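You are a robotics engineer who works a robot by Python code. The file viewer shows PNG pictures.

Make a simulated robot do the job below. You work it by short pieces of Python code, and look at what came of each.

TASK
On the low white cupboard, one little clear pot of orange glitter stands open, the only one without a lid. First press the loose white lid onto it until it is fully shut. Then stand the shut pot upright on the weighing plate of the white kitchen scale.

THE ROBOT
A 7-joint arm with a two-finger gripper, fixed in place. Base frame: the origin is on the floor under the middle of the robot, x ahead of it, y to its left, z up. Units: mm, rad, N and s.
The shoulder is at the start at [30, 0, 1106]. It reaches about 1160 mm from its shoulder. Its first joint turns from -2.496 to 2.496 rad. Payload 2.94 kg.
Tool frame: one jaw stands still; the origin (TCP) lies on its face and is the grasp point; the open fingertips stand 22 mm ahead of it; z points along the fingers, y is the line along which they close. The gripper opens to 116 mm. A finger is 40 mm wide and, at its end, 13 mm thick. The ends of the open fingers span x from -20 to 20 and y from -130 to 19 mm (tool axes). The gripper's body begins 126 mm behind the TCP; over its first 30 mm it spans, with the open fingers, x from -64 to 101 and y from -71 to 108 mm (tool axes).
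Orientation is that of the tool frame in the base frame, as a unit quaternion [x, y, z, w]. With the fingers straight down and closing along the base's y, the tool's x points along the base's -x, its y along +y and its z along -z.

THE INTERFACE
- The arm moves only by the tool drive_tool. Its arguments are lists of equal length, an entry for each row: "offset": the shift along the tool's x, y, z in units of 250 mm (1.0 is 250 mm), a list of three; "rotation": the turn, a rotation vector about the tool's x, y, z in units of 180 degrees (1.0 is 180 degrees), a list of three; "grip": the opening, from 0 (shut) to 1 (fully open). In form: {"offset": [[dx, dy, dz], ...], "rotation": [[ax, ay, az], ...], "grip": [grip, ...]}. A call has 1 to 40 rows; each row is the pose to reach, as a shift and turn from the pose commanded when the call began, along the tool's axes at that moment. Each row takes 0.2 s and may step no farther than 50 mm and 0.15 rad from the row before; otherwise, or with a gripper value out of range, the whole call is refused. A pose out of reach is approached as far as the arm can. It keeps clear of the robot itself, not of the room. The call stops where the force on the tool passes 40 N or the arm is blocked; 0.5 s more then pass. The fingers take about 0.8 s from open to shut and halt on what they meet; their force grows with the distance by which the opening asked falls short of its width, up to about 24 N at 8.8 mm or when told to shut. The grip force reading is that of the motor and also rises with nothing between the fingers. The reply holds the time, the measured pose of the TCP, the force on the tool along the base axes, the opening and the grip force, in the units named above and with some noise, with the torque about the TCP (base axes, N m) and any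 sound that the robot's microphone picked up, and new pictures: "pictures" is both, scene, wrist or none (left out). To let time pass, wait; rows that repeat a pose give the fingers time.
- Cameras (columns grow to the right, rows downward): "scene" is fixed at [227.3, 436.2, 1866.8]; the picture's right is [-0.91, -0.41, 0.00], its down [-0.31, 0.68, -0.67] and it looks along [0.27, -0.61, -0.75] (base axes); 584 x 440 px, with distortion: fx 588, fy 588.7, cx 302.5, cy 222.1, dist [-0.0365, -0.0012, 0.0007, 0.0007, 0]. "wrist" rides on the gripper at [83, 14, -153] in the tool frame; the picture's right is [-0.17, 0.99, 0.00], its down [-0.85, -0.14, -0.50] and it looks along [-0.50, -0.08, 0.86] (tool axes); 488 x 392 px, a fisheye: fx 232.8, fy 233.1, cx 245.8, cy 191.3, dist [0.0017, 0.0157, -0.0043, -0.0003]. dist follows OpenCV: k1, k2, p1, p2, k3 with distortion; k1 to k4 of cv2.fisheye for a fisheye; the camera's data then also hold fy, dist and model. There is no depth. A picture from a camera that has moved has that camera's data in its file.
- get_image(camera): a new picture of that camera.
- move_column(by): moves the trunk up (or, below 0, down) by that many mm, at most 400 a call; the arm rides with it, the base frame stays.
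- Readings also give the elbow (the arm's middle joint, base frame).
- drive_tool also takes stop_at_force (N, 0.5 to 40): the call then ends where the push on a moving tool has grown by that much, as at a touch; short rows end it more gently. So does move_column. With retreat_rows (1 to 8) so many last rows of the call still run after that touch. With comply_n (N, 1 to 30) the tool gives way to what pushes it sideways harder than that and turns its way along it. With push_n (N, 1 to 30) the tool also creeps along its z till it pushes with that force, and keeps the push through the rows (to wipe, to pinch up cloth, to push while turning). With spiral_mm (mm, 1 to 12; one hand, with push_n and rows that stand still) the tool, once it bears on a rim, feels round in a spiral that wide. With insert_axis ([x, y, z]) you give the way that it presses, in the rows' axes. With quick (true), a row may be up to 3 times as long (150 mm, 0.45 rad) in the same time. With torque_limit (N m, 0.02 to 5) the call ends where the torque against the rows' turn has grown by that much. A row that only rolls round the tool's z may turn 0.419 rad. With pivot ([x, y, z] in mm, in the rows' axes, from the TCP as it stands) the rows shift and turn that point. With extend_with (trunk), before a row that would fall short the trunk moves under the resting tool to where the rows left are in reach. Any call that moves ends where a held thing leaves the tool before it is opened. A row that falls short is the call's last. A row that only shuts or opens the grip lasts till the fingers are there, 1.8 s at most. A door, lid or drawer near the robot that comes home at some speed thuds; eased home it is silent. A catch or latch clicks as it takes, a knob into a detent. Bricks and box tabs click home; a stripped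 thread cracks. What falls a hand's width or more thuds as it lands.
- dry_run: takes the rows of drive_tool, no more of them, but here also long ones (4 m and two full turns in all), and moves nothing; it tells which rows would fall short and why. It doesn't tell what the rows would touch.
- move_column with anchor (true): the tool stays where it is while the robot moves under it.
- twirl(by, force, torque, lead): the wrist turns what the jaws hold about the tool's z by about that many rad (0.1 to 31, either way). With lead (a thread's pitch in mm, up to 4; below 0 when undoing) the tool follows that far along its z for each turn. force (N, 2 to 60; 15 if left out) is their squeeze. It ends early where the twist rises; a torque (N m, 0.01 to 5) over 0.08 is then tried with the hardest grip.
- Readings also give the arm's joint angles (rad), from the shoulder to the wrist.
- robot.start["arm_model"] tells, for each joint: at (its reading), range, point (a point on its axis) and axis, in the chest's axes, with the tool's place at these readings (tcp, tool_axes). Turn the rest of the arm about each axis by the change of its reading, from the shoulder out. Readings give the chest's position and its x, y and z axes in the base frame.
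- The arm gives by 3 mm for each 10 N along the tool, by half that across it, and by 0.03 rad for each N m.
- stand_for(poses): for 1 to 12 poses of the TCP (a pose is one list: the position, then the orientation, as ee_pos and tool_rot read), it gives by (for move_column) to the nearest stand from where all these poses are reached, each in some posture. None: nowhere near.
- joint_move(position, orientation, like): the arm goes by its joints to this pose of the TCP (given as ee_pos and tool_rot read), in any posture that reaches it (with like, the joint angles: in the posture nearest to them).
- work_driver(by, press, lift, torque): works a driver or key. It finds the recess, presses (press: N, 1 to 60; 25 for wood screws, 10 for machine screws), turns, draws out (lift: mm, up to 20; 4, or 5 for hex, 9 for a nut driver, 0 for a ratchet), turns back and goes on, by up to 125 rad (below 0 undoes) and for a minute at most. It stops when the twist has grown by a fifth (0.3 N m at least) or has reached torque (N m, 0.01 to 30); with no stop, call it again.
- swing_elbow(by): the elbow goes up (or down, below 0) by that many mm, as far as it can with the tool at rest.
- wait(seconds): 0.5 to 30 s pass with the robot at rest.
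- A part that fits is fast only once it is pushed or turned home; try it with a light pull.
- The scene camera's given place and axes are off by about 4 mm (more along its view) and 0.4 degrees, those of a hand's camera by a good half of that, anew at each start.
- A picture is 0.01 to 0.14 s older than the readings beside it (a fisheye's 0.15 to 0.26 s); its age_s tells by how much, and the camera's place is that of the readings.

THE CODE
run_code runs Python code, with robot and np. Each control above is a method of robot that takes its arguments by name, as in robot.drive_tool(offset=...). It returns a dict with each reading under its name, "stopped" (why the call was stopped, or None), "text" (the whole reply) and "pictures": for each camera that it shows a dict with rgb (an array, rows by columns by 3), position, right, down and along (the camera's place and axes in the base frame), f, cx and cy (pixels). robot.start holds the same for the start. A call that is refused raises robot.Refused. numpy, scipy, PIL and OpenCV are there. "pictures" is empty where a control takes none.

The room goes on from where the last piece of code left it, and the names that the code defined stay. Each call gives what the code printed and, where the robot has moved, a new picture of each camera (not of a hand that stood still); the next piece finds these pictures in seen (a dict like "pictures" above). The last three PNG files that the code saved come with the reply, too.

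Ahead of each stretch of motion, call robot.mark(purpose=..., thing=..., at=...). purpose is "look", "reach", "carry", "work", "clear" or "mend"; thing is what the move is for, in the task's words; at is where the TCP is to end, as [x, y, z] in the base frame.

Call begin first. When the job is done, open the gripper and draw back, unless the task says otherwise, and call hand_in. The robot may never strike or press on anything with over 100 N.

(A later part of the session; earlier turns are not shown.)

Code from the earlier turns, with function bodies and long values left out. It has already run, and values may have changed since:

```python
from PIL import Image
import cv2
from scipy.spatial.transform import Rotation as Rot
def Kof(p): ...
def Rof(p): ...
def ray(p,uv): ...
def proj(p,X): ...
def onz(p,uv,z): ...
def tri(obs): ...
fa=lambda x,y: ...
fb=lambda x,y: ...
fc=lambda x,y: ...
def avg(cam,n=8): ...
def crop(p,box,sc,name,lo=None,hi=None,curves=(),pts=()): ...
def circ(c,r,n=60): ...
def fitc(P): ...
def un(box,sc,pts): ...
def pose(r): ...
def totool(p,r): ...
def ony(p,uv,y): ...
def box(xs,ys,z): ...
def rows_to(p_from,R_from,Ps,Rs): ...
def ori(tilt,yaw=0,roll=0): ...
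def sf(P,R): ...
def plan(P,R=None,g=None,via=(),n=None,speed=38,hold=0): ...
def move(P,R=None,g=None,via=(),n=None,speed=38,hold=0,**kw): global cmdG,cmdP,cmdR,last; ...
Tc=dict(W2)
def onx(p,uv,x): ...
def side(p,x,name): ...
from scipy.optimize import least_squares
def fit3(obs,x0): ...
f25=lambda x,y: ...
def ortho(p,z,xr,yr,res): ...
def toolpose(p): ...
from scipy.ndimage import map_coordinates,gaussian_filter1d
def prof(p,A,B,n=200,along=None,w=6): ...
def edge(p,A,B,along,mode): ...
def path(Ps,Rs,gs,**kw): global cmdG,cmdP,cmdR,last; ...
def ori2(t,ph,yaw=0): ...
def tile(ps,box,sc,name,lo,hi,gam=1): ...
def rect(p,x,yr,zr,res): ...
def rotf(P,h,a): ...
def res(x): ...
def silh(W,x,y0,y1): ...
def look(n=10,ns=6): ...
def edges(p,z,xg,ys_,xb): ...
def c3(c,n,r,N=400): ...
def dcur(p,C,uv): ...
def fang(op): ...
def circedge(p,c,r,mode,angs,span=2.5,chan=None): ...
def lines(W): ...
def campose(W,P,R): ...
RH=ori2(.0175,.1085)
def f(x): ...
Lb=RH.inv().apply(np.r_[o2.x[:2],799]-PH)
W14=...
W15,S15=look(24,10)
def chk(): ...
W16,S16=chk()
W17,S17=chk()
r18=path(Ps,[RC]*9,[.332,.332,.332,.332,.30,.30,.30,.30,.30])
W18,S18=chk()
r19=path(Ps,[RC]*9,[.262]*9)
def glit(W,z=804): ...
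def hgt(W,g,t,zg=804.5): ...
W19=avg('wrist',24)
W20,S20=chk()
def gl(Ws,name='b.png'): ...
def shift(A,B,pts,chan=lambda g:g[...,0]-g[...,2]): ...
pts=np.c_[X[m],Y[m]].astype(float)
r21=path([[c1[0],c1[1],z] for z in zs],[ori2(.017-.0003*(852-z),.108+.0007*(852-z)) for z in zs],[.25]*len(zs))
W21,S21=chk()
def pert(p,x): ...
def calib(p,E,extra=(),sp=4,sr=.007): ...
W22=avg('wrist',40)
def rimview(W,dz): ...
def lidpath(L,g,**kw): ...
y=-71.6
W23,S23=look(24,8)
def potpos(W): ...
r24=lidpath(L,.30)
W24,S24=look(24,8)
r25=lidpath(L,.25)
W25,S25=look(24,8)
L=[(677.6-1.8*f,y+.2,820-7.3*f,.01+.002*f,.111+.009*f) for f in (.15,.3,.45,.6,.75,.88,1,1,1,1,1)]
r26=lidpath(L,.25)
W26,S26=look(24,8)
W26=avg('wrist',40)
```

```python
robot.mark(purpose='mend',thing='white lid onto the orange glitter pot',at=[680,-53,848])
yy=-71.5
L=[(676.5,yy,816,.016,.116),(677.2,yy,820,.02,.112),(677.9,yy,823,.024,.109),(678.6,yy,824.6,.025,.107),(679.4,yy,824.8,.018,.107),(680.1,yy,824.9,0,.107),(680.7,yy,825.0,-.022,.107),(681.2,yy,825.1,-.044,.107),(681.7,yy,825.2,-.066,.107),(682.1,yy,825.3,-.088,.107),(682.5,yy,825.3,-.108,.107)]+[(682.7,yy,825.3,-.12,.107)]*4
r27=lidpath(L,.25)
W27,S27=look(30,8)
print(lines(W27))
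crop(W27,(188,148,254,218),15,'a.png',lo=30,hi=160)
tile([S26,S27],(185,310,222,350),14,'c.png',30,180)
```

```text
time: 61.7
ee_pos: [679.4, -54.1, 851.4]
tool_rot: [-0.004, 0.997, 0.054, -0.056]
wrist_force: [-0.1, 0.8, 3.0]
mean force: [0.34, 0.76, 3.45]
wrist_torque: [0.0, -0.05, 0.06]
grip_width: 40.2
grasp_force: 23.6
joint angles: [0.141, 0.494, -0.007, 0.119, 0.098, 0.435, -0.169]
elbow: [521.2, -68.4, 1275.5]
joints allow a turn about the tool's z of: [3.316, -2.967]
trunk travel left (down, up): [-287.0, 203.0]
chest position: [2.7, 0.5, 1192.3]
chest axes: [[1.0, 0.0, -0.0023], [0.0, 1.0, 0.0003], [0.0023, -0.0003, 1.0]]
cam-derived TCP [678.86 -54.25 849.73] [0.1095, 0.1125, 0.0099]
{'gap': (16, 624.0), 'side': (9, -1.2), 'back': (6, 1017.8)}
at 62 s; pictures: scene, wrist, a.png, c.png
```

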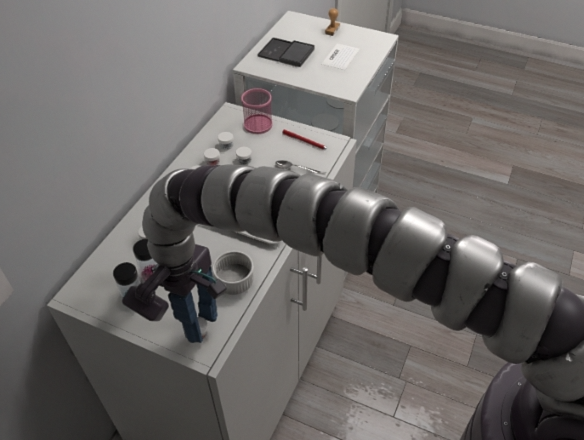

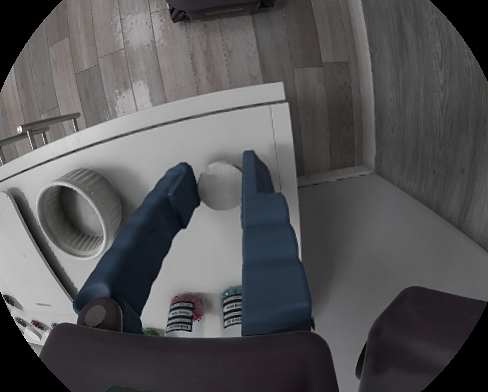

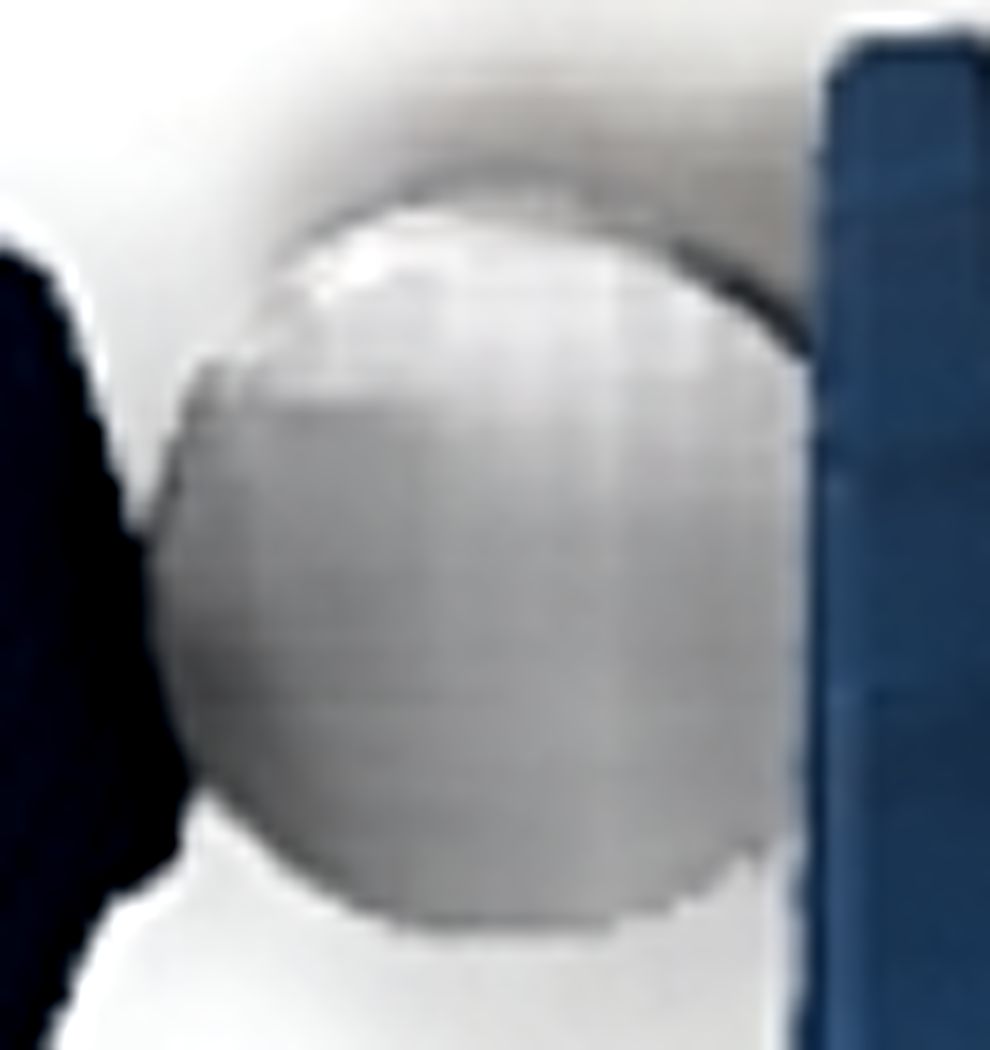

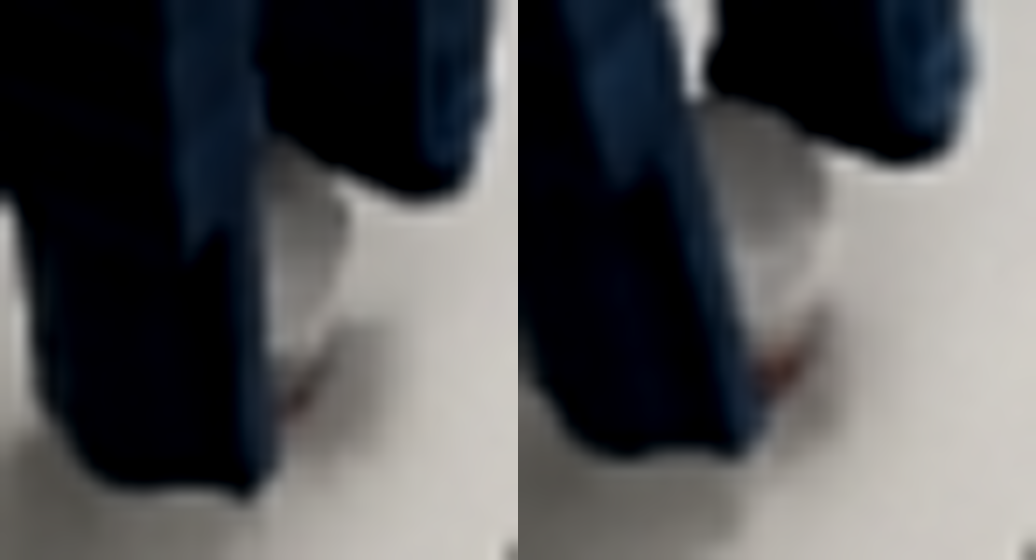

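```python
nL=RH.inv().apply([0,0,1.]);exL=RH.inv().apply([1,0,0.]);eyL=RH.inv().apply([0,1,0.])
def lidring(x,hh,r,angs):
    Rr=Rot.from_rotvec(-x[3]*eyL+x[4]*exL)
    loc=np.outer(r*np.cos(angs),exL)+np.outer(r*np.sin(angs),eyL)+(hh-5)*nL
    return Lb+5*nL+x[0]*exL+x[1]*eyL+x[2]*nL+Rr.apply(loc)
def ringedge(W,x,hh,angs,mode,r=20.4,span=2.0,ch=lambda g:g.mean(2)):
    g=ch(np.array(W['rgb'],float));out=[]
    for a in np.radians(angs):
        rr=np.linspace(r-span,r+span,41)
        uv=np.array([proj(Tc,lidring(x,hh,q,a+np.array([-.05,0,.05]))) for q in rr])
        v=map_coordinates(g,[uv[...,1].ravel(),uv[...,0].ravel()],order=3).reshape(41,3).mean(1)
        d=gaussian_filter1d(v,2,order=1,mode='nearest');i=np.argmax(d if mode=='rise' else -d);out.append(uv[i,1])
    return np.array(out)
def fitlid(W,x0,name=None):
    x=np.array(x0,float)
    far=ringedge(W,x,8.6,np.arange(-60,25,6),'rise');nr=ringedge(W,x,8.6,np.arange(122,148,4),'fall');lf=ringedge(W,x,0,np.arange(232,256,5),'rise')
    nl=ringedge(W,x,8.6,np.arange(195,225,5),'rise',r=19.6,span=1.5)
    T=np.linspace(0,2*np.pi,400,endpoint=False)
    def f(y):
        y=np.r_[y,0]
        return np.r_[dcur(Tc,lidring(y,8.6,20.4,T),far),dcur(Tc,lidring(y,8.6,20.4,T),nr),dcur(Tc,lidring(y,0,20.8,T),lf),dcur(Tc,lidring(y,8.6,19.6,T),nl),y[2]*.5]
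    o=least_squares(f,x[:4],loss='soft_l1',f_scale=.3);print(o.x.round(3).tolist(),np.std(o.fun))
    y=np.r_[o.x,0]
    if name: crop(W,(188,148,254,218),15,name,lo=30,hi=160,curves=[np.r_[far,nr,lf,nl],proj(Tc,lidring(y,8.6,20.4,T[::5])),proj(Tc,lidring(y,0,20.5,T[::5]))])
    return y
for W in (W20,W24,W25): fitlid(W,[0,0,0,0,0])
fitlid(W26,[0,0,0,.14,0],'a.png');x27=fitlid(W27,[0,0,0,.16,0],'b.png')
```

```text
[0.447, -0.347, -1.041, 0.005] 0.19046162328670746
[0.425, -0.301, -1.041, 0.002] 0.2910544400655016
[0.388, -0.204, -0.892, 0.005] 0.17254842502705298
[0.861, -0.517, -0.351, 0.131] 0.4067973709340106
[0.905, -0.663, -0.093, 0.192] 0.5562127090949481
at 62 s; pictures: a.png, b.png
```

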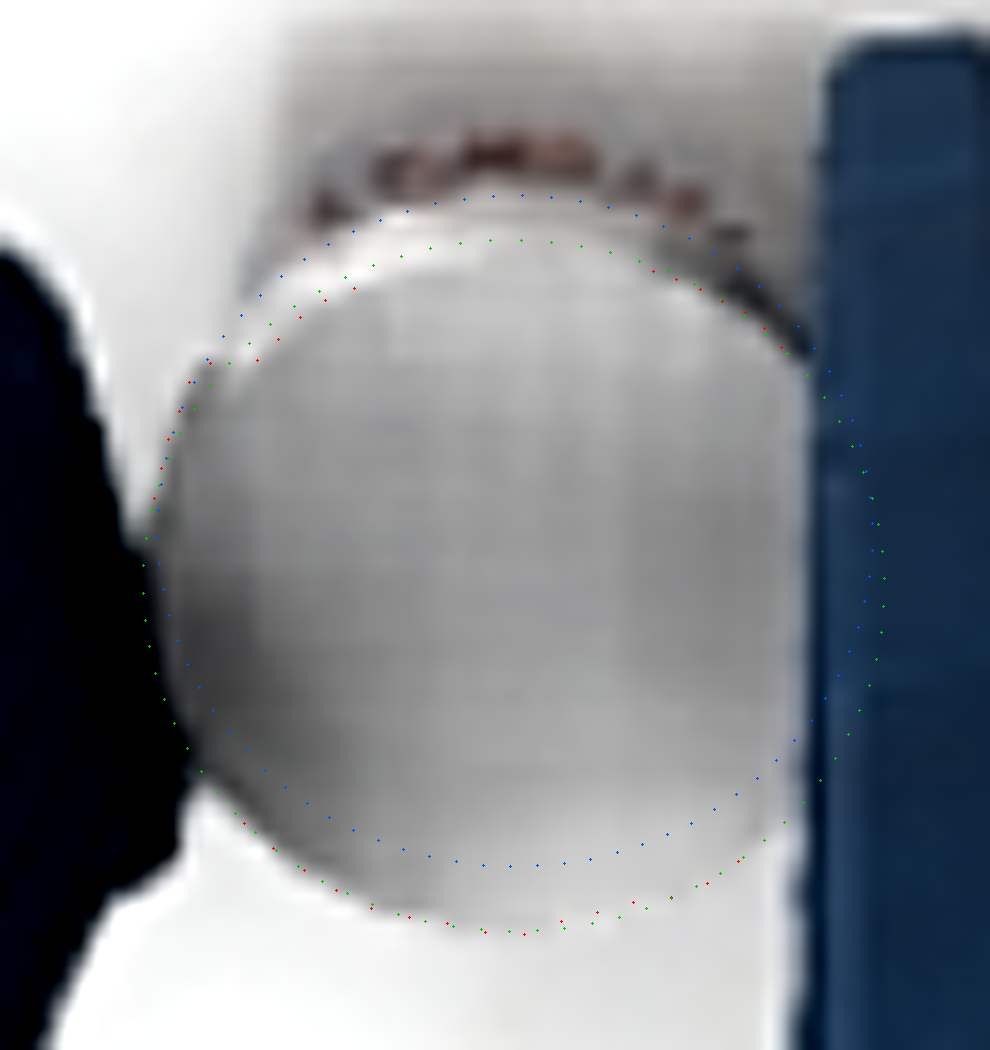

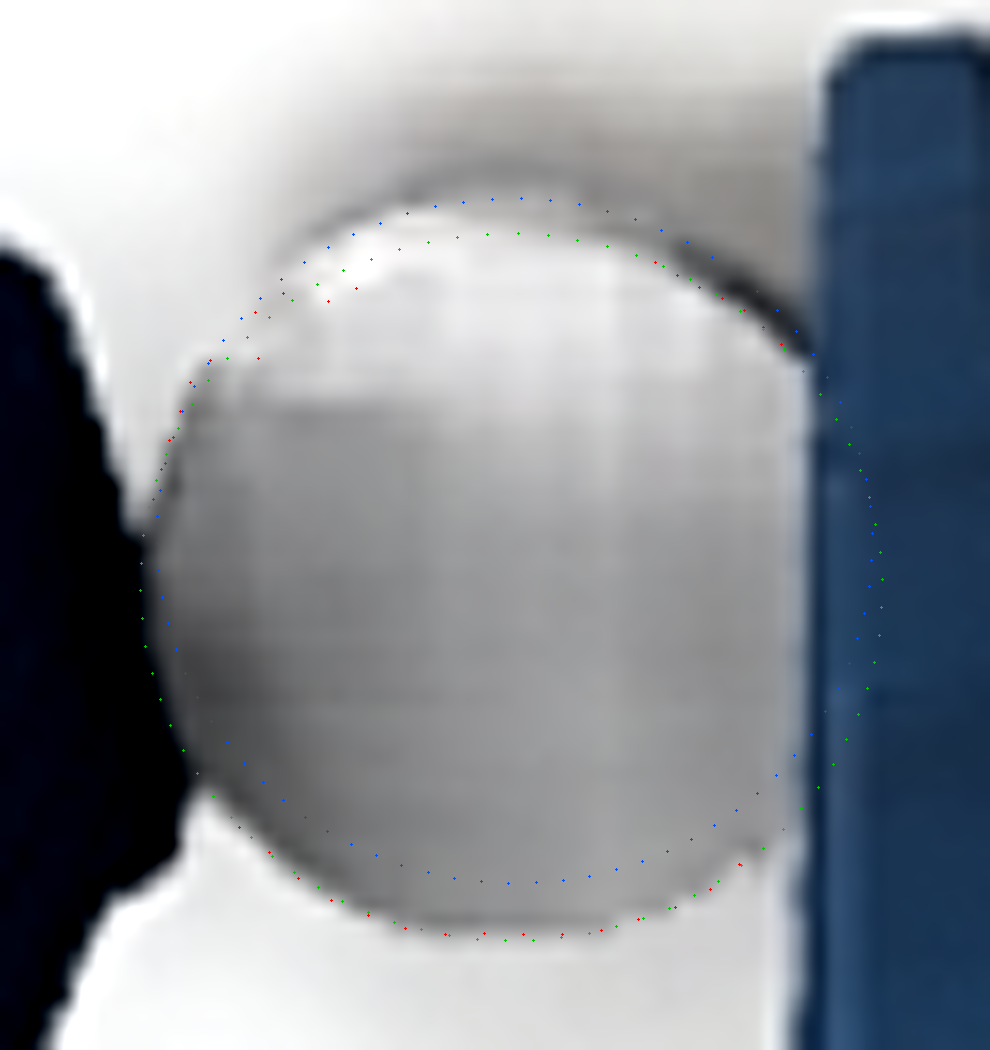

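```python
Lb2=Lb+1.2*exL+.45*nL
def where(W,Lx=None,zlid=None):
    Lx=Lb2 if Lx is None else Lx
    P,R=toolpose(W);l=P+R.apply(Lx)
    if zlid is not None:
        P=P+[0,0,zlid-l[2]];l=P+R.apply(Lx)
    V=campose(W,P,R);E=edges(V,799,625,-1,1019)
    g=onz(V,E['gap'],799);g=g[g[:,1]>-150];sd=onz(V,E['side'],799);sd=sd[sd[:,0]<735]
    return np.array([l[0]-g[:,0].mean()-49.5,l[1]-sd[:,1].mean()+71.0,l[2]])
print('before',where(W27,zlid=827.6),where(W26,zlid=826),where(W25,Lb,827.7))
L=[(682.7,yy,826.8,-.12,.107),(682.7,yy,828.3,-.122,.106),(682.7,yy,829.3,-.128,.105),(682.8,yy,829.5,-.135,.105),(683,yy,829.3,-.142,.105),(683.2,yy,828.9,-.145,.105)]+[(683.3,yy,828.5,-.145,.105)]*4
r28=lidpath(L,.25)
W28,S28=look(30,8)
print('now',where(W28,zlid=829.2))
tile([W27,W28],(195,148,250,178),10,'a.png',60,170)
```

```text
before [  9.22  -0.92 827.6 ] [  4.73   0.11 826.  ] [  4.45   0.13 827.7 ]
time: 63.8
ee_pos: [681.0, -53.5, 854.7]
tool_rot: [-0.003, 0.996, 0.053, -0.073]
wrist_force: [0.3, 0.9, -1.5]
mean force: [0.2, -0.37, -0.13]
wrist_torque: [-0.01, -0.03, 0.02]
grip_width: 40.2
grasp_force: 23.3
joint angles: [0.138, 0.511, -0.007, 0.087, 0.089, 0.471, -0.15]
elbow: [526.0, -64.1, 1268.3]
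joints allow a turn about the tool's z of: [3.316, -2.967]
trunk travel left (down, up): [-287.0, 203.0]
chest position: [3.0, 0.5, 1192.2]
chest axes: [[1.0, 0.0, -0.0026], [0.0, 1.0, 0.0004], [0.0026, -0.0004, 1.0]]
cam-derived TCP [680.66 -53.65 853.22] [0.1077, 0.1444, 0.0082]
now [  9.41   0.3  829.2 ]
at 64 s; pictures: scene, wrist, a.png
```

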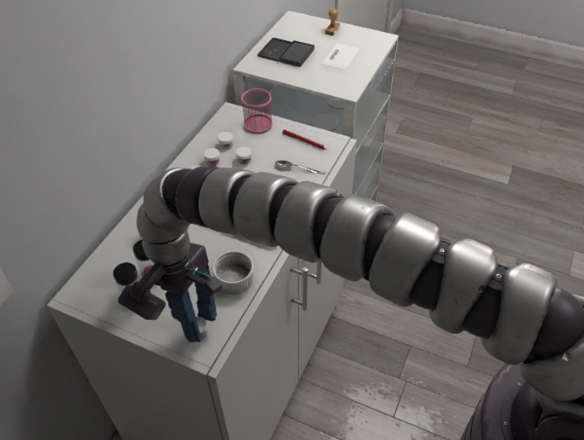

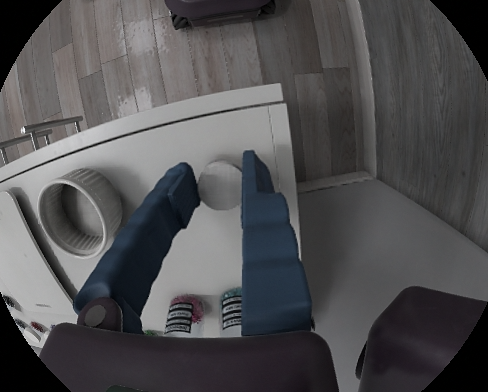

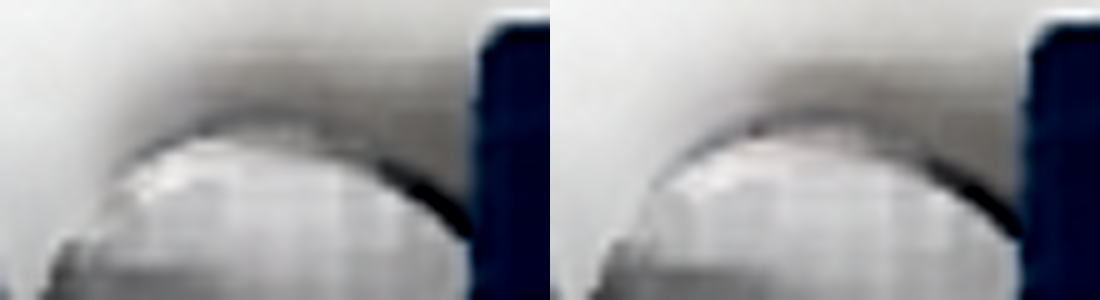

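```python
yy=-72.2
L=[(683.6,-71.9,828.4,-.145,.105),(683.8,yy,828.1,-.145,.105),(683.8,yy,827.6,-.145,.105),(683.8,yy,827,-.145,.105),(683.8,yy,826.2,-.145,.105),(683.7,yy,825,-.145,.106),(683.5,yy,823.8,-.146,.107)]+[(683.3,yy,822.5,-.147,.109)]*4
r29=lidpath(L,.25)
W29,S29=look(30,8)
print('now',where(W29,zlid=827.8))
def cop(r,Lx):
    import re
    F=np.array(r.get('mean force',r['wrist_force']),float);Tq=np.array(r['wrist_torque'])*1000;l=pose(r)[1].apply(Lx);M=Tq-np.cross(l,F)
    return np.array([-M[1],M[0]])/F[2]
print('cop',cop(r29,Lb2),[cop(r,Lb) for r in (r18,r19,r21,r24,r25)],cop(r26,Lb2),cop(r27,Lb2))
tile([W27,W29],(188,148,254,218),9,'a.png',40,170)
```

```text
time: 66.1
ee_pos: [681.7, -54.5, 851.3]
tool_rot: [-0.003, 0.996, 0.052, -0.07]
wrist_force: [-0.7, 0.6, 8.5]
mean force: [-1.08, 0.2, 8.71]
wrist_torque: [-0.17, -0.1, 0.01]
grip_width: 40.2
grasp_force: 23.3
joint angles: [0.138, 0.515, -0.007, 0.086, 0.086, 0.469, -0.148]
elbow: [524.0, -66.1, 1264.2]
joints allow a turn about the tool's z of: [3.316, -2.967]
trunk travel left (down, up): [-287.0, 203.0]
chest position: [2.3, 0.6, 1192.3]
chest axes: [[1.0, 0.0, -0.0019], [0.0, 1.0, 0.0003], [0.0019, -0.0003, 1.0]]
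cam-derived TCP [680.74 -53.79 850.65] [0.1021, 0.1402, 0.0066]
now [ 10.88  -0.82 827.8 ]
cop [11.19 -1.26] [array([2.02, 3.41]), array([-0.23,  8.05]), array([0.8 , 3.58]), array([13.77, 10.85]), array([9.74, 3.61])] [ 3.78 -6.13] [ 8.32 13.54]
at 66 s; pictures: scene, wrist, a.png
```

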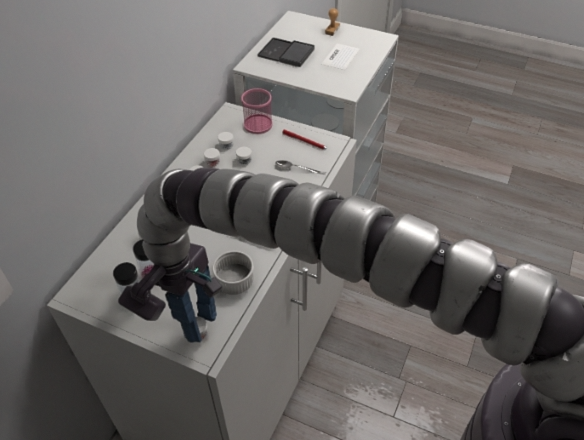

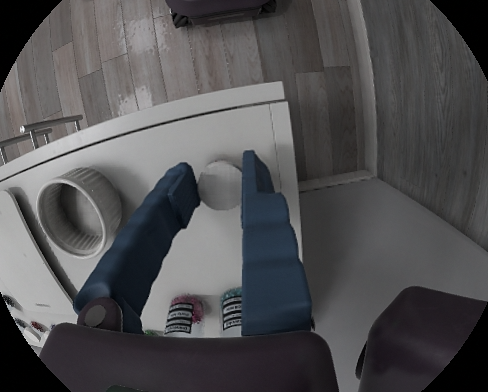

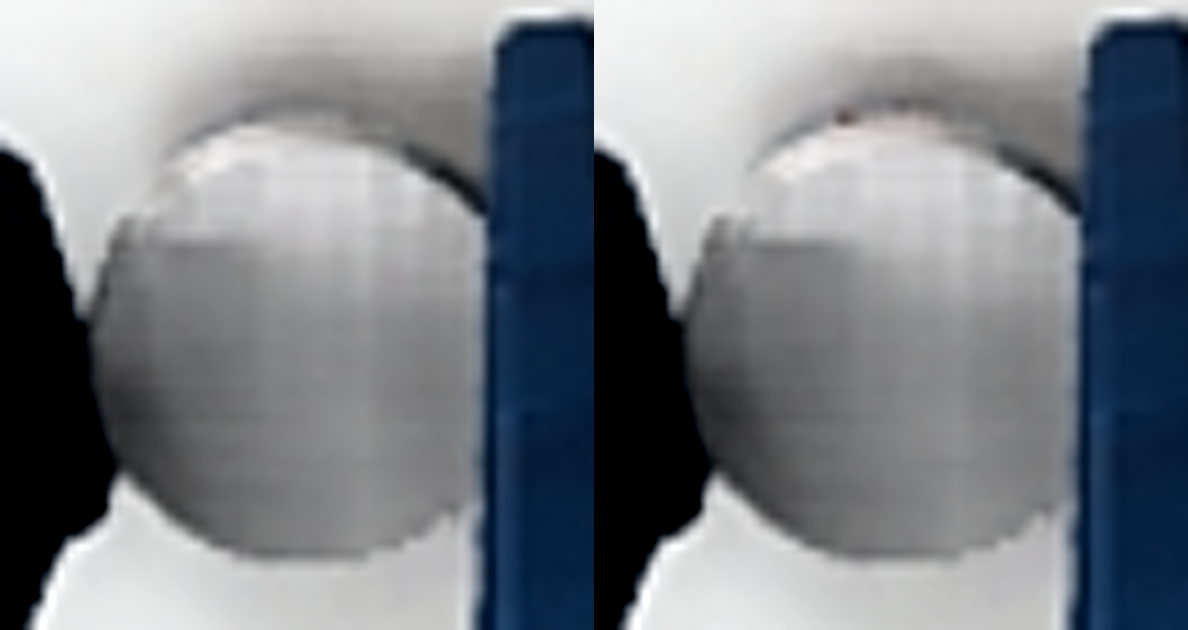

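```python
W29=avg('wrist',40)
def oview(W,Lx,zlid,z=802.5):
    P,R=toolpose(W);l=P+R.apply(Lx);P=P+[0,0,zlid-l[2]];l=P+R.apply(Lx);V=campose(W,P,R)
    im=ortho(V,z,(l[0]-26,l[0]+4),(l[1]-24,l[1]+24),.1)[:300,:480]
    g=im.mean(2,keepdims=True);im=g+(im-g)*2.5
    im=np.ascontiguousarray(np.clip((im-40)*2,0,255).astype(np.uint8))
    for a in np.linspace(0,2*np.pi,60): cv2.circle(im,(int(240+170*np.cos(a)),int(260+170*np.sin(a))),1,(0,255,0),-1)
    return im
al=[oview(W18,Lb,828.3),oview(W24,Lb,828.3),oview(W25,Lb,828),oview(W26,Lb2,826.3),oview(W23,Lb,829.3),oview(W27,Lb2,828),oview(W28,Lb2,829.8),oview(W29,Lb2,828)]
Image.fromarray(np.vstack([np.hstack(al[i:i+2]) for i in (0,2,4,6)])).save('a.png')
# hand height from the cupboard's width (door split to side edge) and ramekin size
def hz(W,Lx):
    P,R=toolpose(W);E=edges(W,799,625,-1,1019);sd=np.median(onz(W,E['side'],799)[:,1]);gx=np.median(onz(W,E['gap'],799)[:,0])
    sp=edge(W,[gx-9,-410,799],[gx-9,-378,799],[.5,0,0],'dark')[1]
    dz=(W['position'][2]-799)*(393.2/(sd-sp)-1);l=P+R.apply(Lx);return round(l[2],1),round(l[2]+dz,1)
for n,W,Lx in (('16',W16,Lb),('18',W18,Lb),('19',W19,Lb),('20',W20,Lb),('21',W21,Lb),('22',W22,Lb),('23',W23,Lb),('24',W24,Lb),('25',W25,Lb),('26',W26,Lb2),('27',W27,Lb2),('28',W28,Lb2),('29',W29,Lb2)): print(n,hz(W,Lx))
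```

```text
16 (np.float64(830.0), np.float64(822.3))
18 (np.float64(828.5), np.float64(820.3))
19 (np.float64(826.7), np.float64(819.0))
20 (np.float64(828.7), np.float64(820.9))
21 (np.float64(827.3), np.float64(818.7))
22 (np.float64(834.1), np.float64(826.2))
23 (np.float64(828.9), np.float64(821.5))
24 (np.float64(827.8), np.float64(820.0))
25 (np.float64(827.5), np.float64(820.2))
26 (np.float64(825.5), np.float64(817.3))
27 (np.float64(826.3), np.float64(818.2))
28 (np.float64(829.7), np.float64(821.5))
29 (np.float64(827.3), np.float64(818.9))
at 66 s; pictures: a.png
```

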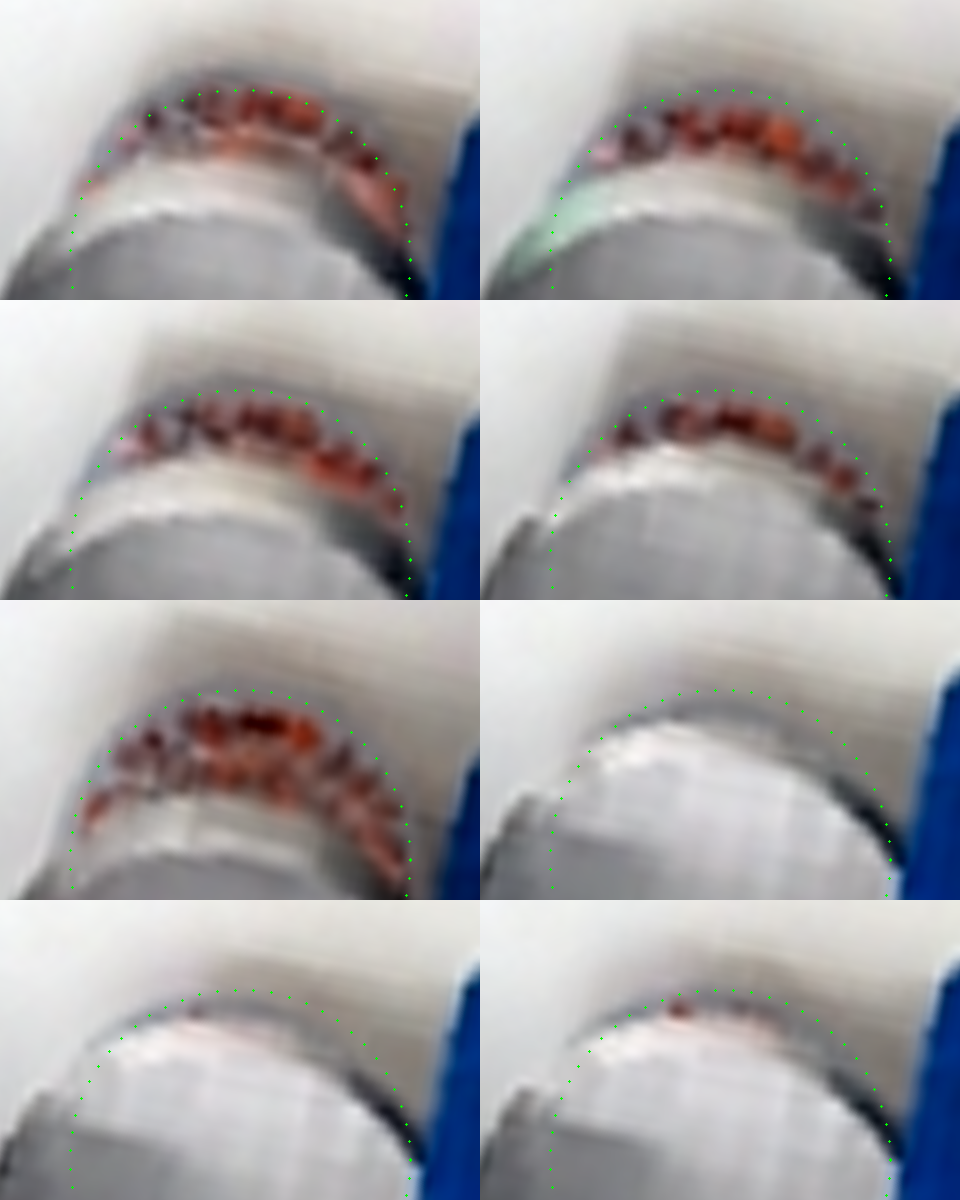

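```python
t=-.138
L=[(683.6,yy,824.5,-.145,.107),(683.8,yy,826.8,-.143,.105),(683.8,yy,828.6,-.14,.105),(684.0,yy,829,t,.105),(684.4,yy,828.8,t,.105),(684.4,yy,828.2,t,.105),(684.4,yy,827.6,t,.105),(684.4,yy,827,t,.105),(684.4,yy,826.2,t,.105),(684.3,yy,825,t,.106),(684.1,yy,823.8,t-.001,.107)]+[(683.9,yy,822.5,t-.002,.109)]*4
r30=lidpath(L,.25)
W30,S30=look(40,8)
print('now',where(W30,zlid=827.8),'cop',cop(r30,Lb2),hz(W30,Lb2))
al=[oview(W18,Lb,828.3),oview(W25,Lb,828),oview(W29,Lb2,828),oview(W30,Lb2,828)]
Image.fromarray(np.vstack([np.hstack(al[i:i+2]) for i in (0,2)])).save('a.png')
```

```text
time: 69.2
ee_pos: [682.1, -54.8, 851.2]
tool_rot: [-0.003, 0.997, 0.051, -0.065]
wrist_force: [-0.5, 0.0, 8.2]
mean force: [-0.51, 0.46, 8.56]
wrist_torque: [-0.13, -0.05, -0.01]
grip_width: 40.2
grasp_force: 23.4
joint angles: [0.141, 0.511, -0.009, 0.091, 0.089, 0.463, -0.152]
elbow: [522.0, -65.9, 1265.0]
joints allow a turn about the tool's z of: [3.316, -2.967]
trunk travel left (down, up): [-287.0, 203.0]
chest position: [2.3, 0.6, 1192.3]
chest axes: [[1.0, 0.0, -0.0019], [0.0, 1.0, 0.0003], [0.0019, -0.0003, 1.0]]
cam-derived TCP [683.32 -53.82 849.52] [0.1044, 0.1342, 0.0069]
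now [ 11.47  -1.11 827.8 ] cop [3.8  2.41] (np.float64(826.1), np.float64(817.8))
at 69 s; pictures: scene, wrist, a.png
```

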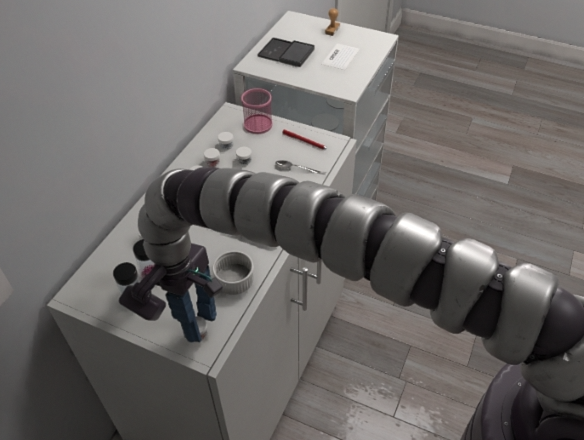

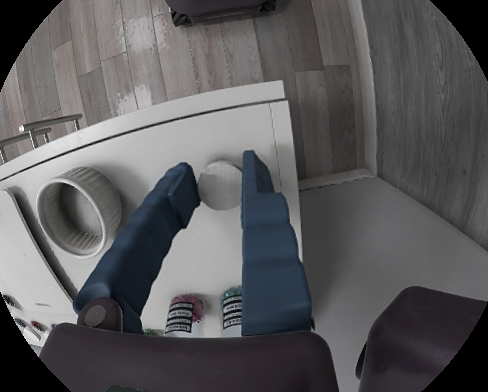

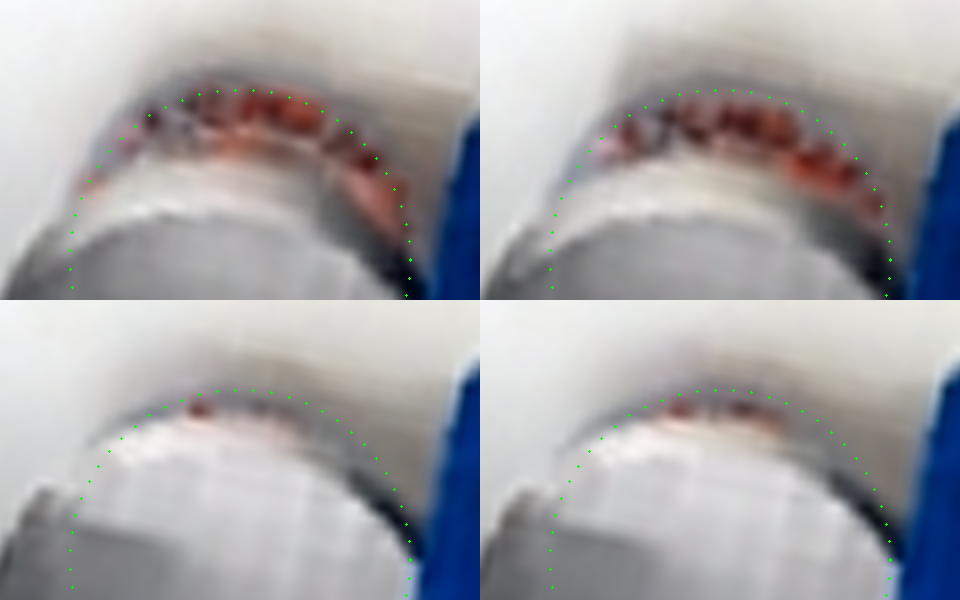

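```python
robot.mark(purpose='work',thing='white lid onto the orange glitter pot',at=[682,-54,844])
L=[(683.9-1.0*f,yy,822.5-6.5*f,t-.002-.002*f,.109+.008*f) for f in (.2,.4,.6,.8,1,1,1,1,1)]
r31=lidpath(L,.25)
W31,S31=look(40,8)
print('now',where(W31,zlid=827.5),'cop',cop(r31,Lb2),hz(W31,Lb2))
tile([W30,W31],(188,148,254,218),9,'a.png',40,170)
```

```text
time: 71.1
ee_pos: [683.5, -54.3, 850.6]
tool_rot: [-0.003, 0.997, 0.052, -0.063]
wrist_force: [-1.5, 0.3, 24.3]
mean force: [-1.92, 0.29, 23.27]
wrist_torque: [-0.44, -0.17, -0.05]
grip_width: 40.2
grasp_force: 23.2
joint angles: [0.141, 0.513, -0.009, 0.089, 0.091, 0.463, -0.152]
elbow: [526.3, -65.8, 1264.3]
joints allow a turn about the tool's z of: [3.316, -2.967]
trunk travel left (down, up): [-287.0, 203.0]
chest position: [1.1, -0.4, 1192.5]
chest axes: [[1.0, 0.0, -0.0009], [0.0, 1.0, 0.0001], [0.0009, -0.0001, 1.0]]
cam-derived TCP [683.83 -54.86 848.57] [0.1055, 0.1285, 0.0041]
now [ 12.27  -1.11 827.5 ] cop [ 5.72 -0.4 ] (np.float64(825.1), np.float64(817.5))
at 71 s; pictures: scene, wrist, a.png
```

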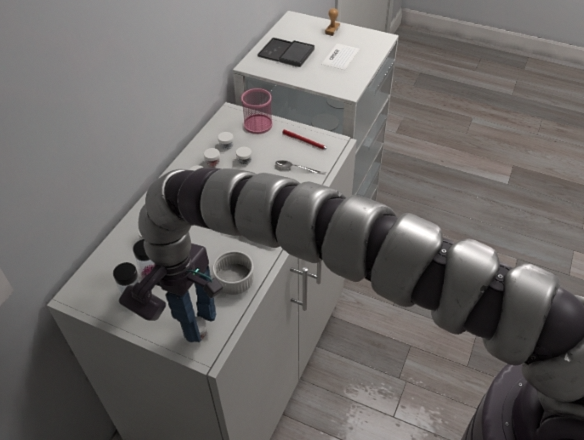

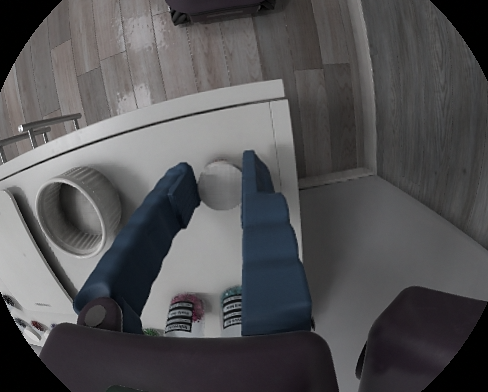

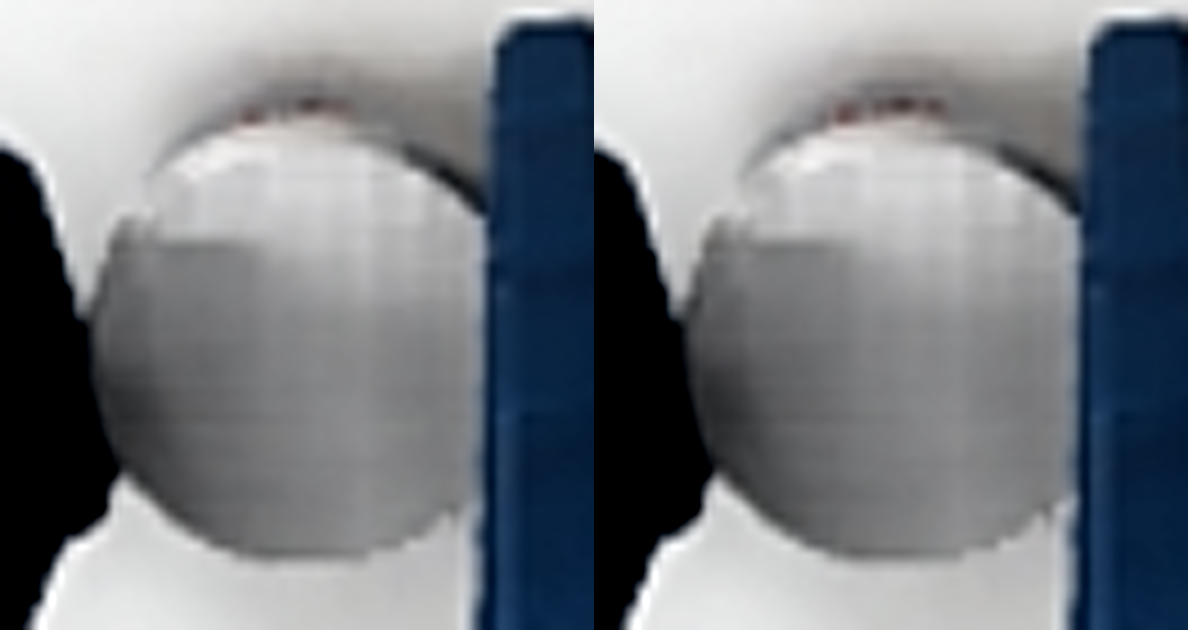

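```python
robot.mark(purpose='mend',thing='white lid onto the orange glitter pot',at=[683,-54,851])
t2=-.078
L=[(683.3,yy,819,-.14,.113),(683.9,yy,823,-.138,.109),(684.2,yy,826.5,-.135,.106),(684.2,yy,829,-.13,.105),(683.7,yy,829.8,-.112,.105),(683.0,yy,829.8,-.092,.105),(682.8,yy,829.3,t2,.105),(682.8,yy,828.4,t2,.105),(682.8,yy,827.6,t2,.105),(683.0,yy,827.2,t2,.105)]
L+=[(x,yy,827.2-.06*(x-683),t2,.105) for x in np.arange(683.6,686.7,.6)]+[(686.6,yy,827.0,t2,.105)]*4
r32=lidpath(L,.25)
W32,S32=look(40,8)
print('now',where(W32,zlid=828.8),hz(W32,Lb2))
al=[oview(W18,Lb,828.3),oview(W25,Lb,828),oview(W31,Lb2,827.5),oview(W32,Lb2,828.8)]
Image.fromarray(np.vstack([np.hstack(al[i:i+2]) for i in (0,2)])).save('a.png')
```

```text
time: 75.2
ee_pos: [683.1, -53.7, 852.0]
tool_rot: [-0.002, 0.998, 0.053, -0.039]
wrist_force: [-0.3, 0.4, 0.4]
mean force: [-0.01, -0.15, 0.11]
wrist_torque: [0.01, 0.0, -0.02]
grip_width: 40.2
grasp_force: 23.2
joint angles: [0.147, 0.485, -0.01, 0.136, 0.105, 0.412, -0.168]
elbow: [517.3, -65.1, 1280.3]
joints allow a turn about the tool's z of: [3.316, -2.967]
trunk travel left (down, up): [-287.0, 203.0]
chest position: [3.5, -0.7, 1191.8]
chest axes: [[1.0, 0.0, -0.0025], [0.0, 1.0, 0.0004], [0.0025, -0.0004, 1.0]]
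cam-derived TCP [682.27 -53.12 850.76] [0.1065, 0.0794, 0.0047]
now [ 13.57  -0.26 828.8 ] (np.float64(827.5), np.float64(819.3))
at 75 s; pictures: scene, wrist, a.png
```

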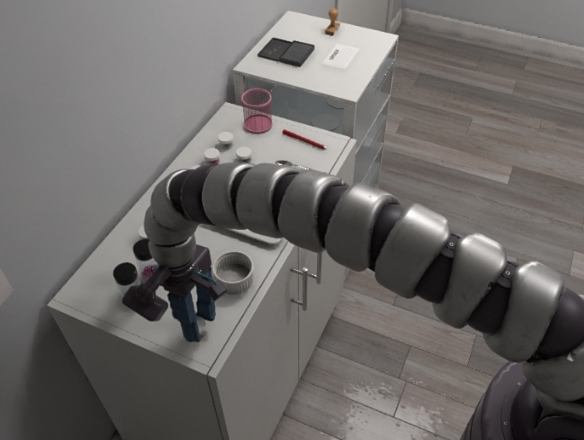

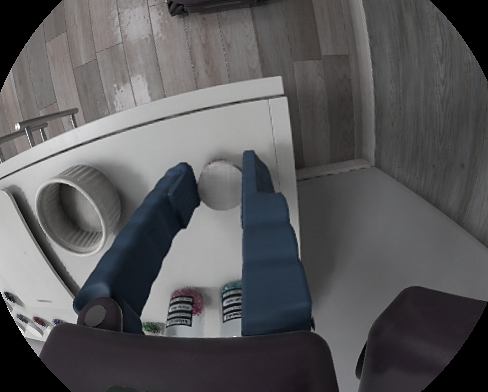

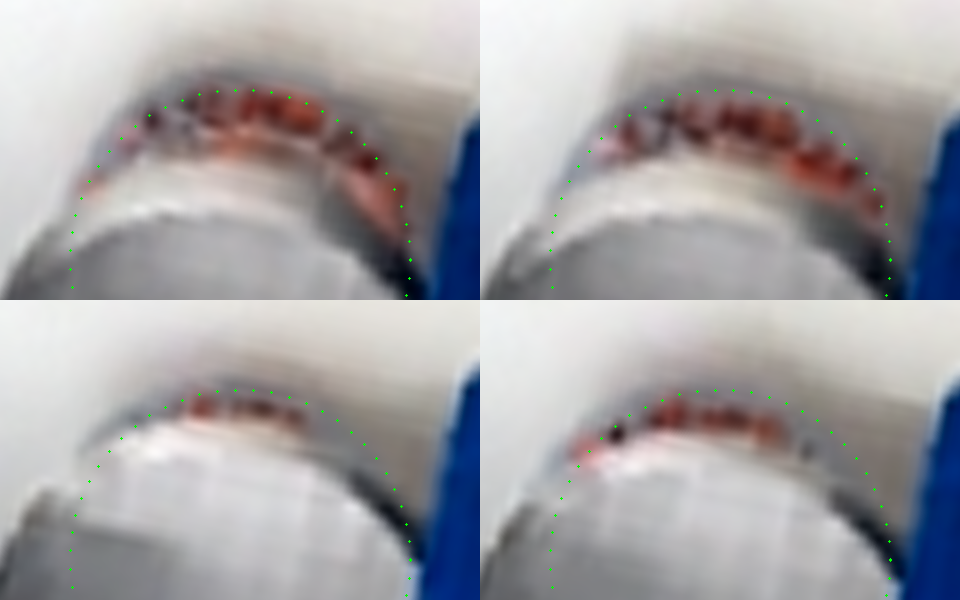

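```python
L=[(686.6+dx,yy,827-dz,t2,.105) for dx,dz in ((.5,.3),(1.0,.7),(1.5,1.2),(1.9,1.8),(2.2,2.5),(2.4,3.2))]+[(689,yy,823.3,t2,.106)]*4
r33=lidpath(L,.25)
W33,S33=look(40,8)
print('now',where(W33,zlid=827.3),hz(W33,Lb2),cop(r33,Lb2))
al=[oview(W18,Lb,828.3),oview(W25,Lb,828),oview(W32,Lb2,828.8),oview(W33,Lb2,827.3)]
Image.fromarray(np.vstack([np.hstack(al[i:i+2]) for i in (0,2)])).save('a.png')
```

```text
time: 77.5
ee_pos: [684.8, -53.9, 851.2]
tool_rot: [-0.002, 0.998, 0.053, -0.037]
wrist_force: [-1.4, 0.0, 7.0]
mean force: [-1.08, 0.25, 6.03]
wrist_torque: [-0.2, 0.03, -0.07]
grip_width: 40.2
grasp_force: 23.6
joint angles: [0.147, 0.487, -0.012, 0.133, 0.101, 0.412, -0.166]
elbow: [516.0, -66.0, 1281.4]
joints allow a turn about the tool's z of: [3.316, -2.967]
trunk travel left (down, up): [-287.0, 203.0]
chest position: [2.0, -0.8, 1192.1]
chest axes: [[1.0, 0.0, -0.002], [0.0, 1.0, 0.0003], [0.002, -0.0003, 1.0]]
cam-derived TCP [685.48 -53.76 849.19] [0.1044, 0.0774, 0.0047]
now [ 16.01  -0.82 827.3 ] (np.float64(826.0), np.float64(817.9)) [ -5.45 -15.35]
at 78 s; pictures: scene, wrist, a.png
```

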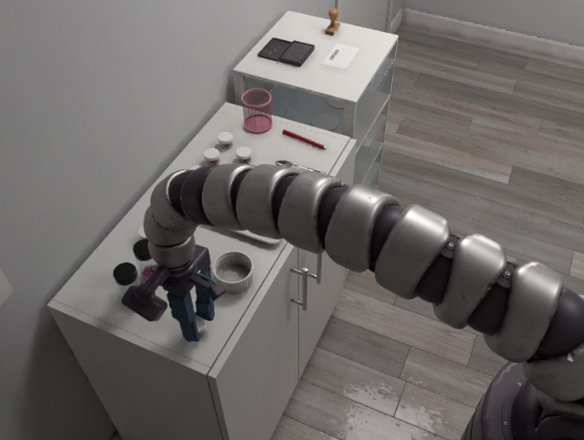

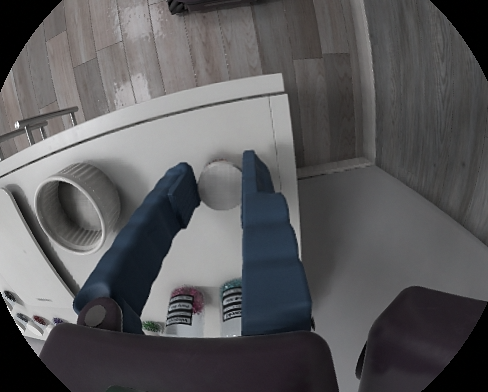

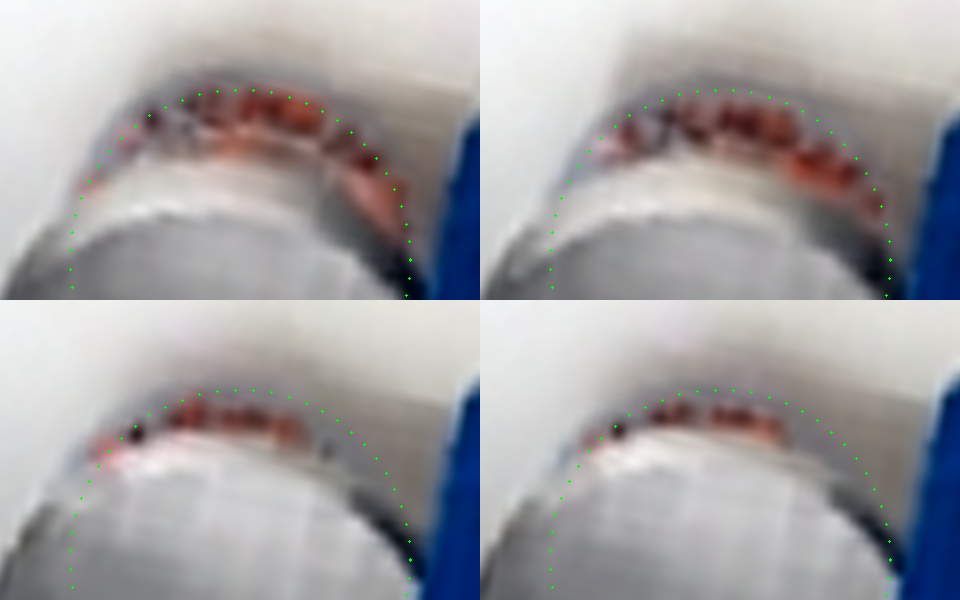

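```python
def nearedge(W):
    g=np.array(W['rgb'],float)[...,1];out=[]
    for u in range(207,236):
        v0=160.4+((u-221.8)/7.6)**2
        vs=np.linspace(v0-2.5,v0+2.5,51);pr=map_coordinates(g,[vs,np.full(51,u)],order=3)
        d=gaussian_filter1d(pr,3,order=1,mode='nearest');out.append((u,vs[np.argmax(d)],d.max()*10))
    return np.array(out)
A_=np.array([nearedge(W) for W in (W14,W15,W24,W25,W23)]);B_=np.array([nearedge(W) for W in (W26,W32,W33)])
def wav(M): w=np.maximum(M[...,2],1)**2;return np.c_[M[0,:,0],(M[...,1]*w).sum(0)/w.sum(0)]
eA,eB=wav(A_),wav(B_);print((eB-eA)[:22,1].round(2),np.median((eB-eA)[:22,1]))
def offs(W,e,zc,aw,zg=802.5,show=False):
    # zc: TCP-frame height of old Lb point ; aw: lid's tilt (near side low)
    P,R=toolpose(W);l=P+R.apply(Lb);P=P+[0,0,zc[0]-l[2]];V=campose(W,P,R);l=P+R.apply(Lb)
    E=onz(V,e[:22],zc[1]-20*aw);cx=np.mean(E[:,0]+np.sqrt(20.5**2-(E[:,1]-l[1])**2)*np.cos(aw))
    im=ortho(V,zg,(cx-26,cx+4),(l[1]-24,l[1]+24),.1)[:300,:480]
    Y,X=np.mgrid[:300,:480];uv=proj(V,np.c_[cx-26+Y.ravel()*.1,l[1]-24+X.ravel()*.1,np.full(Y.size,zg)])
    vis=(uv[:,1]<np.polyval(np.polyfit(e[:22,0],e[:22,1],2),uv[:,0])-.8).reshape(300,480)
    return im,vis,cx-l[0]
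def match(ref,im,vis):
    f=lambda a:cv2.GaussianBlur(a[...,1]-.7*(a[...,0]-a[...,2]),(0,0),3)
    A,B=f(ref),f(im);Y,X=np.mgrid[:300,:480];rr=np.hypot(X-240,Y-260);m=vis&(rr>130)&(rr<185)&(abs(X-240)<125)&(Y<260)
    return max((round(np.corrcoef(B[m],A[Y[m]-i,X[m]-j])[0,1],3),i/10,j/10) for i in range(-25,26) for j in range(-20,21))
def report(items):
  for zg in (801.5,802.5,803.5):
    ref_=offs(W16,eA,(830.7,830.7),0,zg)[0];print('zg',zg)
    for n,W,e,zc,aw in items:
        im,vis,dx=offs(W,e,zc,aw,zg);c=match(ref_,im,vis);print('  ',n,round(c[1]+.27,2),round(c[2]+.26,2),'corr',c[0],'lid dx',round(dx,2))
IT=[('17',W17,eA,(828.4,828.4),0),('18',W18,eA,(828.3,828.3),0),('21',W21,eA,(827.6,827.6),.007),('23',W23,eA,(829.3,829.3),.143),('24',W24,eA,(828.3,828.3),.01),('25',W25,eA,(828,828),.007),('26',W26,eB,(825,826.8),.155),('31',W31,eB,(826,827.8),0),('32',W32,eB,(827.3,829.1),.05),('33',W33,eB,(826.3,828.1),.05)]
report(IT)
```

```text
[2.08 1.55 1.6  0.96 1.09 0.87 0.19 0.22 0.86 1.35 1.29 1.01 0.97 0.44
 0.4  0.37 0.35 0.69 1.05 1.14 1.37 1.94] 0.9921774543168596
zg 801.5
   17 0.27 -0.84 corr 0.97 lid dx -0.51
   18 -0.93 0.16 corr 0.943 lid dx -0.53
   21 -1.03 0.46 corr 0.944 lid dx -0.52
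   23 1.57 0.06 corr 0.886 lid dx -0.52
   24 0.97 -0.04 corr 0.97 lid dx -0.52
   25 0.47 -0.14 corr 0.966 lid dx -0.52
   26 0.47 -0.54 corr 0.94 lid dx 0.54
   31 -1.23 0.36 corr 0.841 lid dx 0.79
   32 0.37 -1.34 corr 0.886 lid dx 0.72
   33 0.37 -1.04 corr 0.88 lid dx 0.7
zg 802.5
   17 0.17 -0.84 corr 0.965 lid dx -0.51
   18 -0.93 0.16 corr 0.937 lid dx -0.53
   21 -1.03 0.46 corr 0.937 lid dx -0.52
   23 1.37 0.06 corr 0.889 lid dx -0.52
   24 0.97 -0.04 corr 0.971 lid dx -0.52
   25 0.47 -0.14 corr 0.966 lid dx -0.52
   26 0.47 -0.44 corr 0.939 lid dx 0.54
   31 -1.13 0.26 corr 0.829 lid dx 0.79
   32 0.37 -1.34 corr 0.879 lid dx 0.72
   33 0.37 -1.04 corr 0.872 lid dx 0.7
zg 803.5
   17 0.07 -0.84 corr 0.95 lid dx -0.51
   18 -1.03 0.06 corr 0.931 lid dx -0.53
   21 -1.03 0.46 corr 0.93 lid dx -0.52
   23 1.07 -0.04 corr 0.89 lid dx -0.52
   24 0.97 -0.04 corr 0.971 lid dx -0.52
   25 0.47 -0.14 corr 0.964 lid dx -0.52
   26 0.47 -0.44 corr 0.937 lid dx 0.54
   31 -0.93 0.16 corr 0.816 lid dx 0.79
   32 0.47 -1.34 corr 0.87 lid dx 0.72
   33 0.47 -1.04 corr 0.863 lid dx 0.7
at 78 s; pictures: none, as the robot has not moved
```

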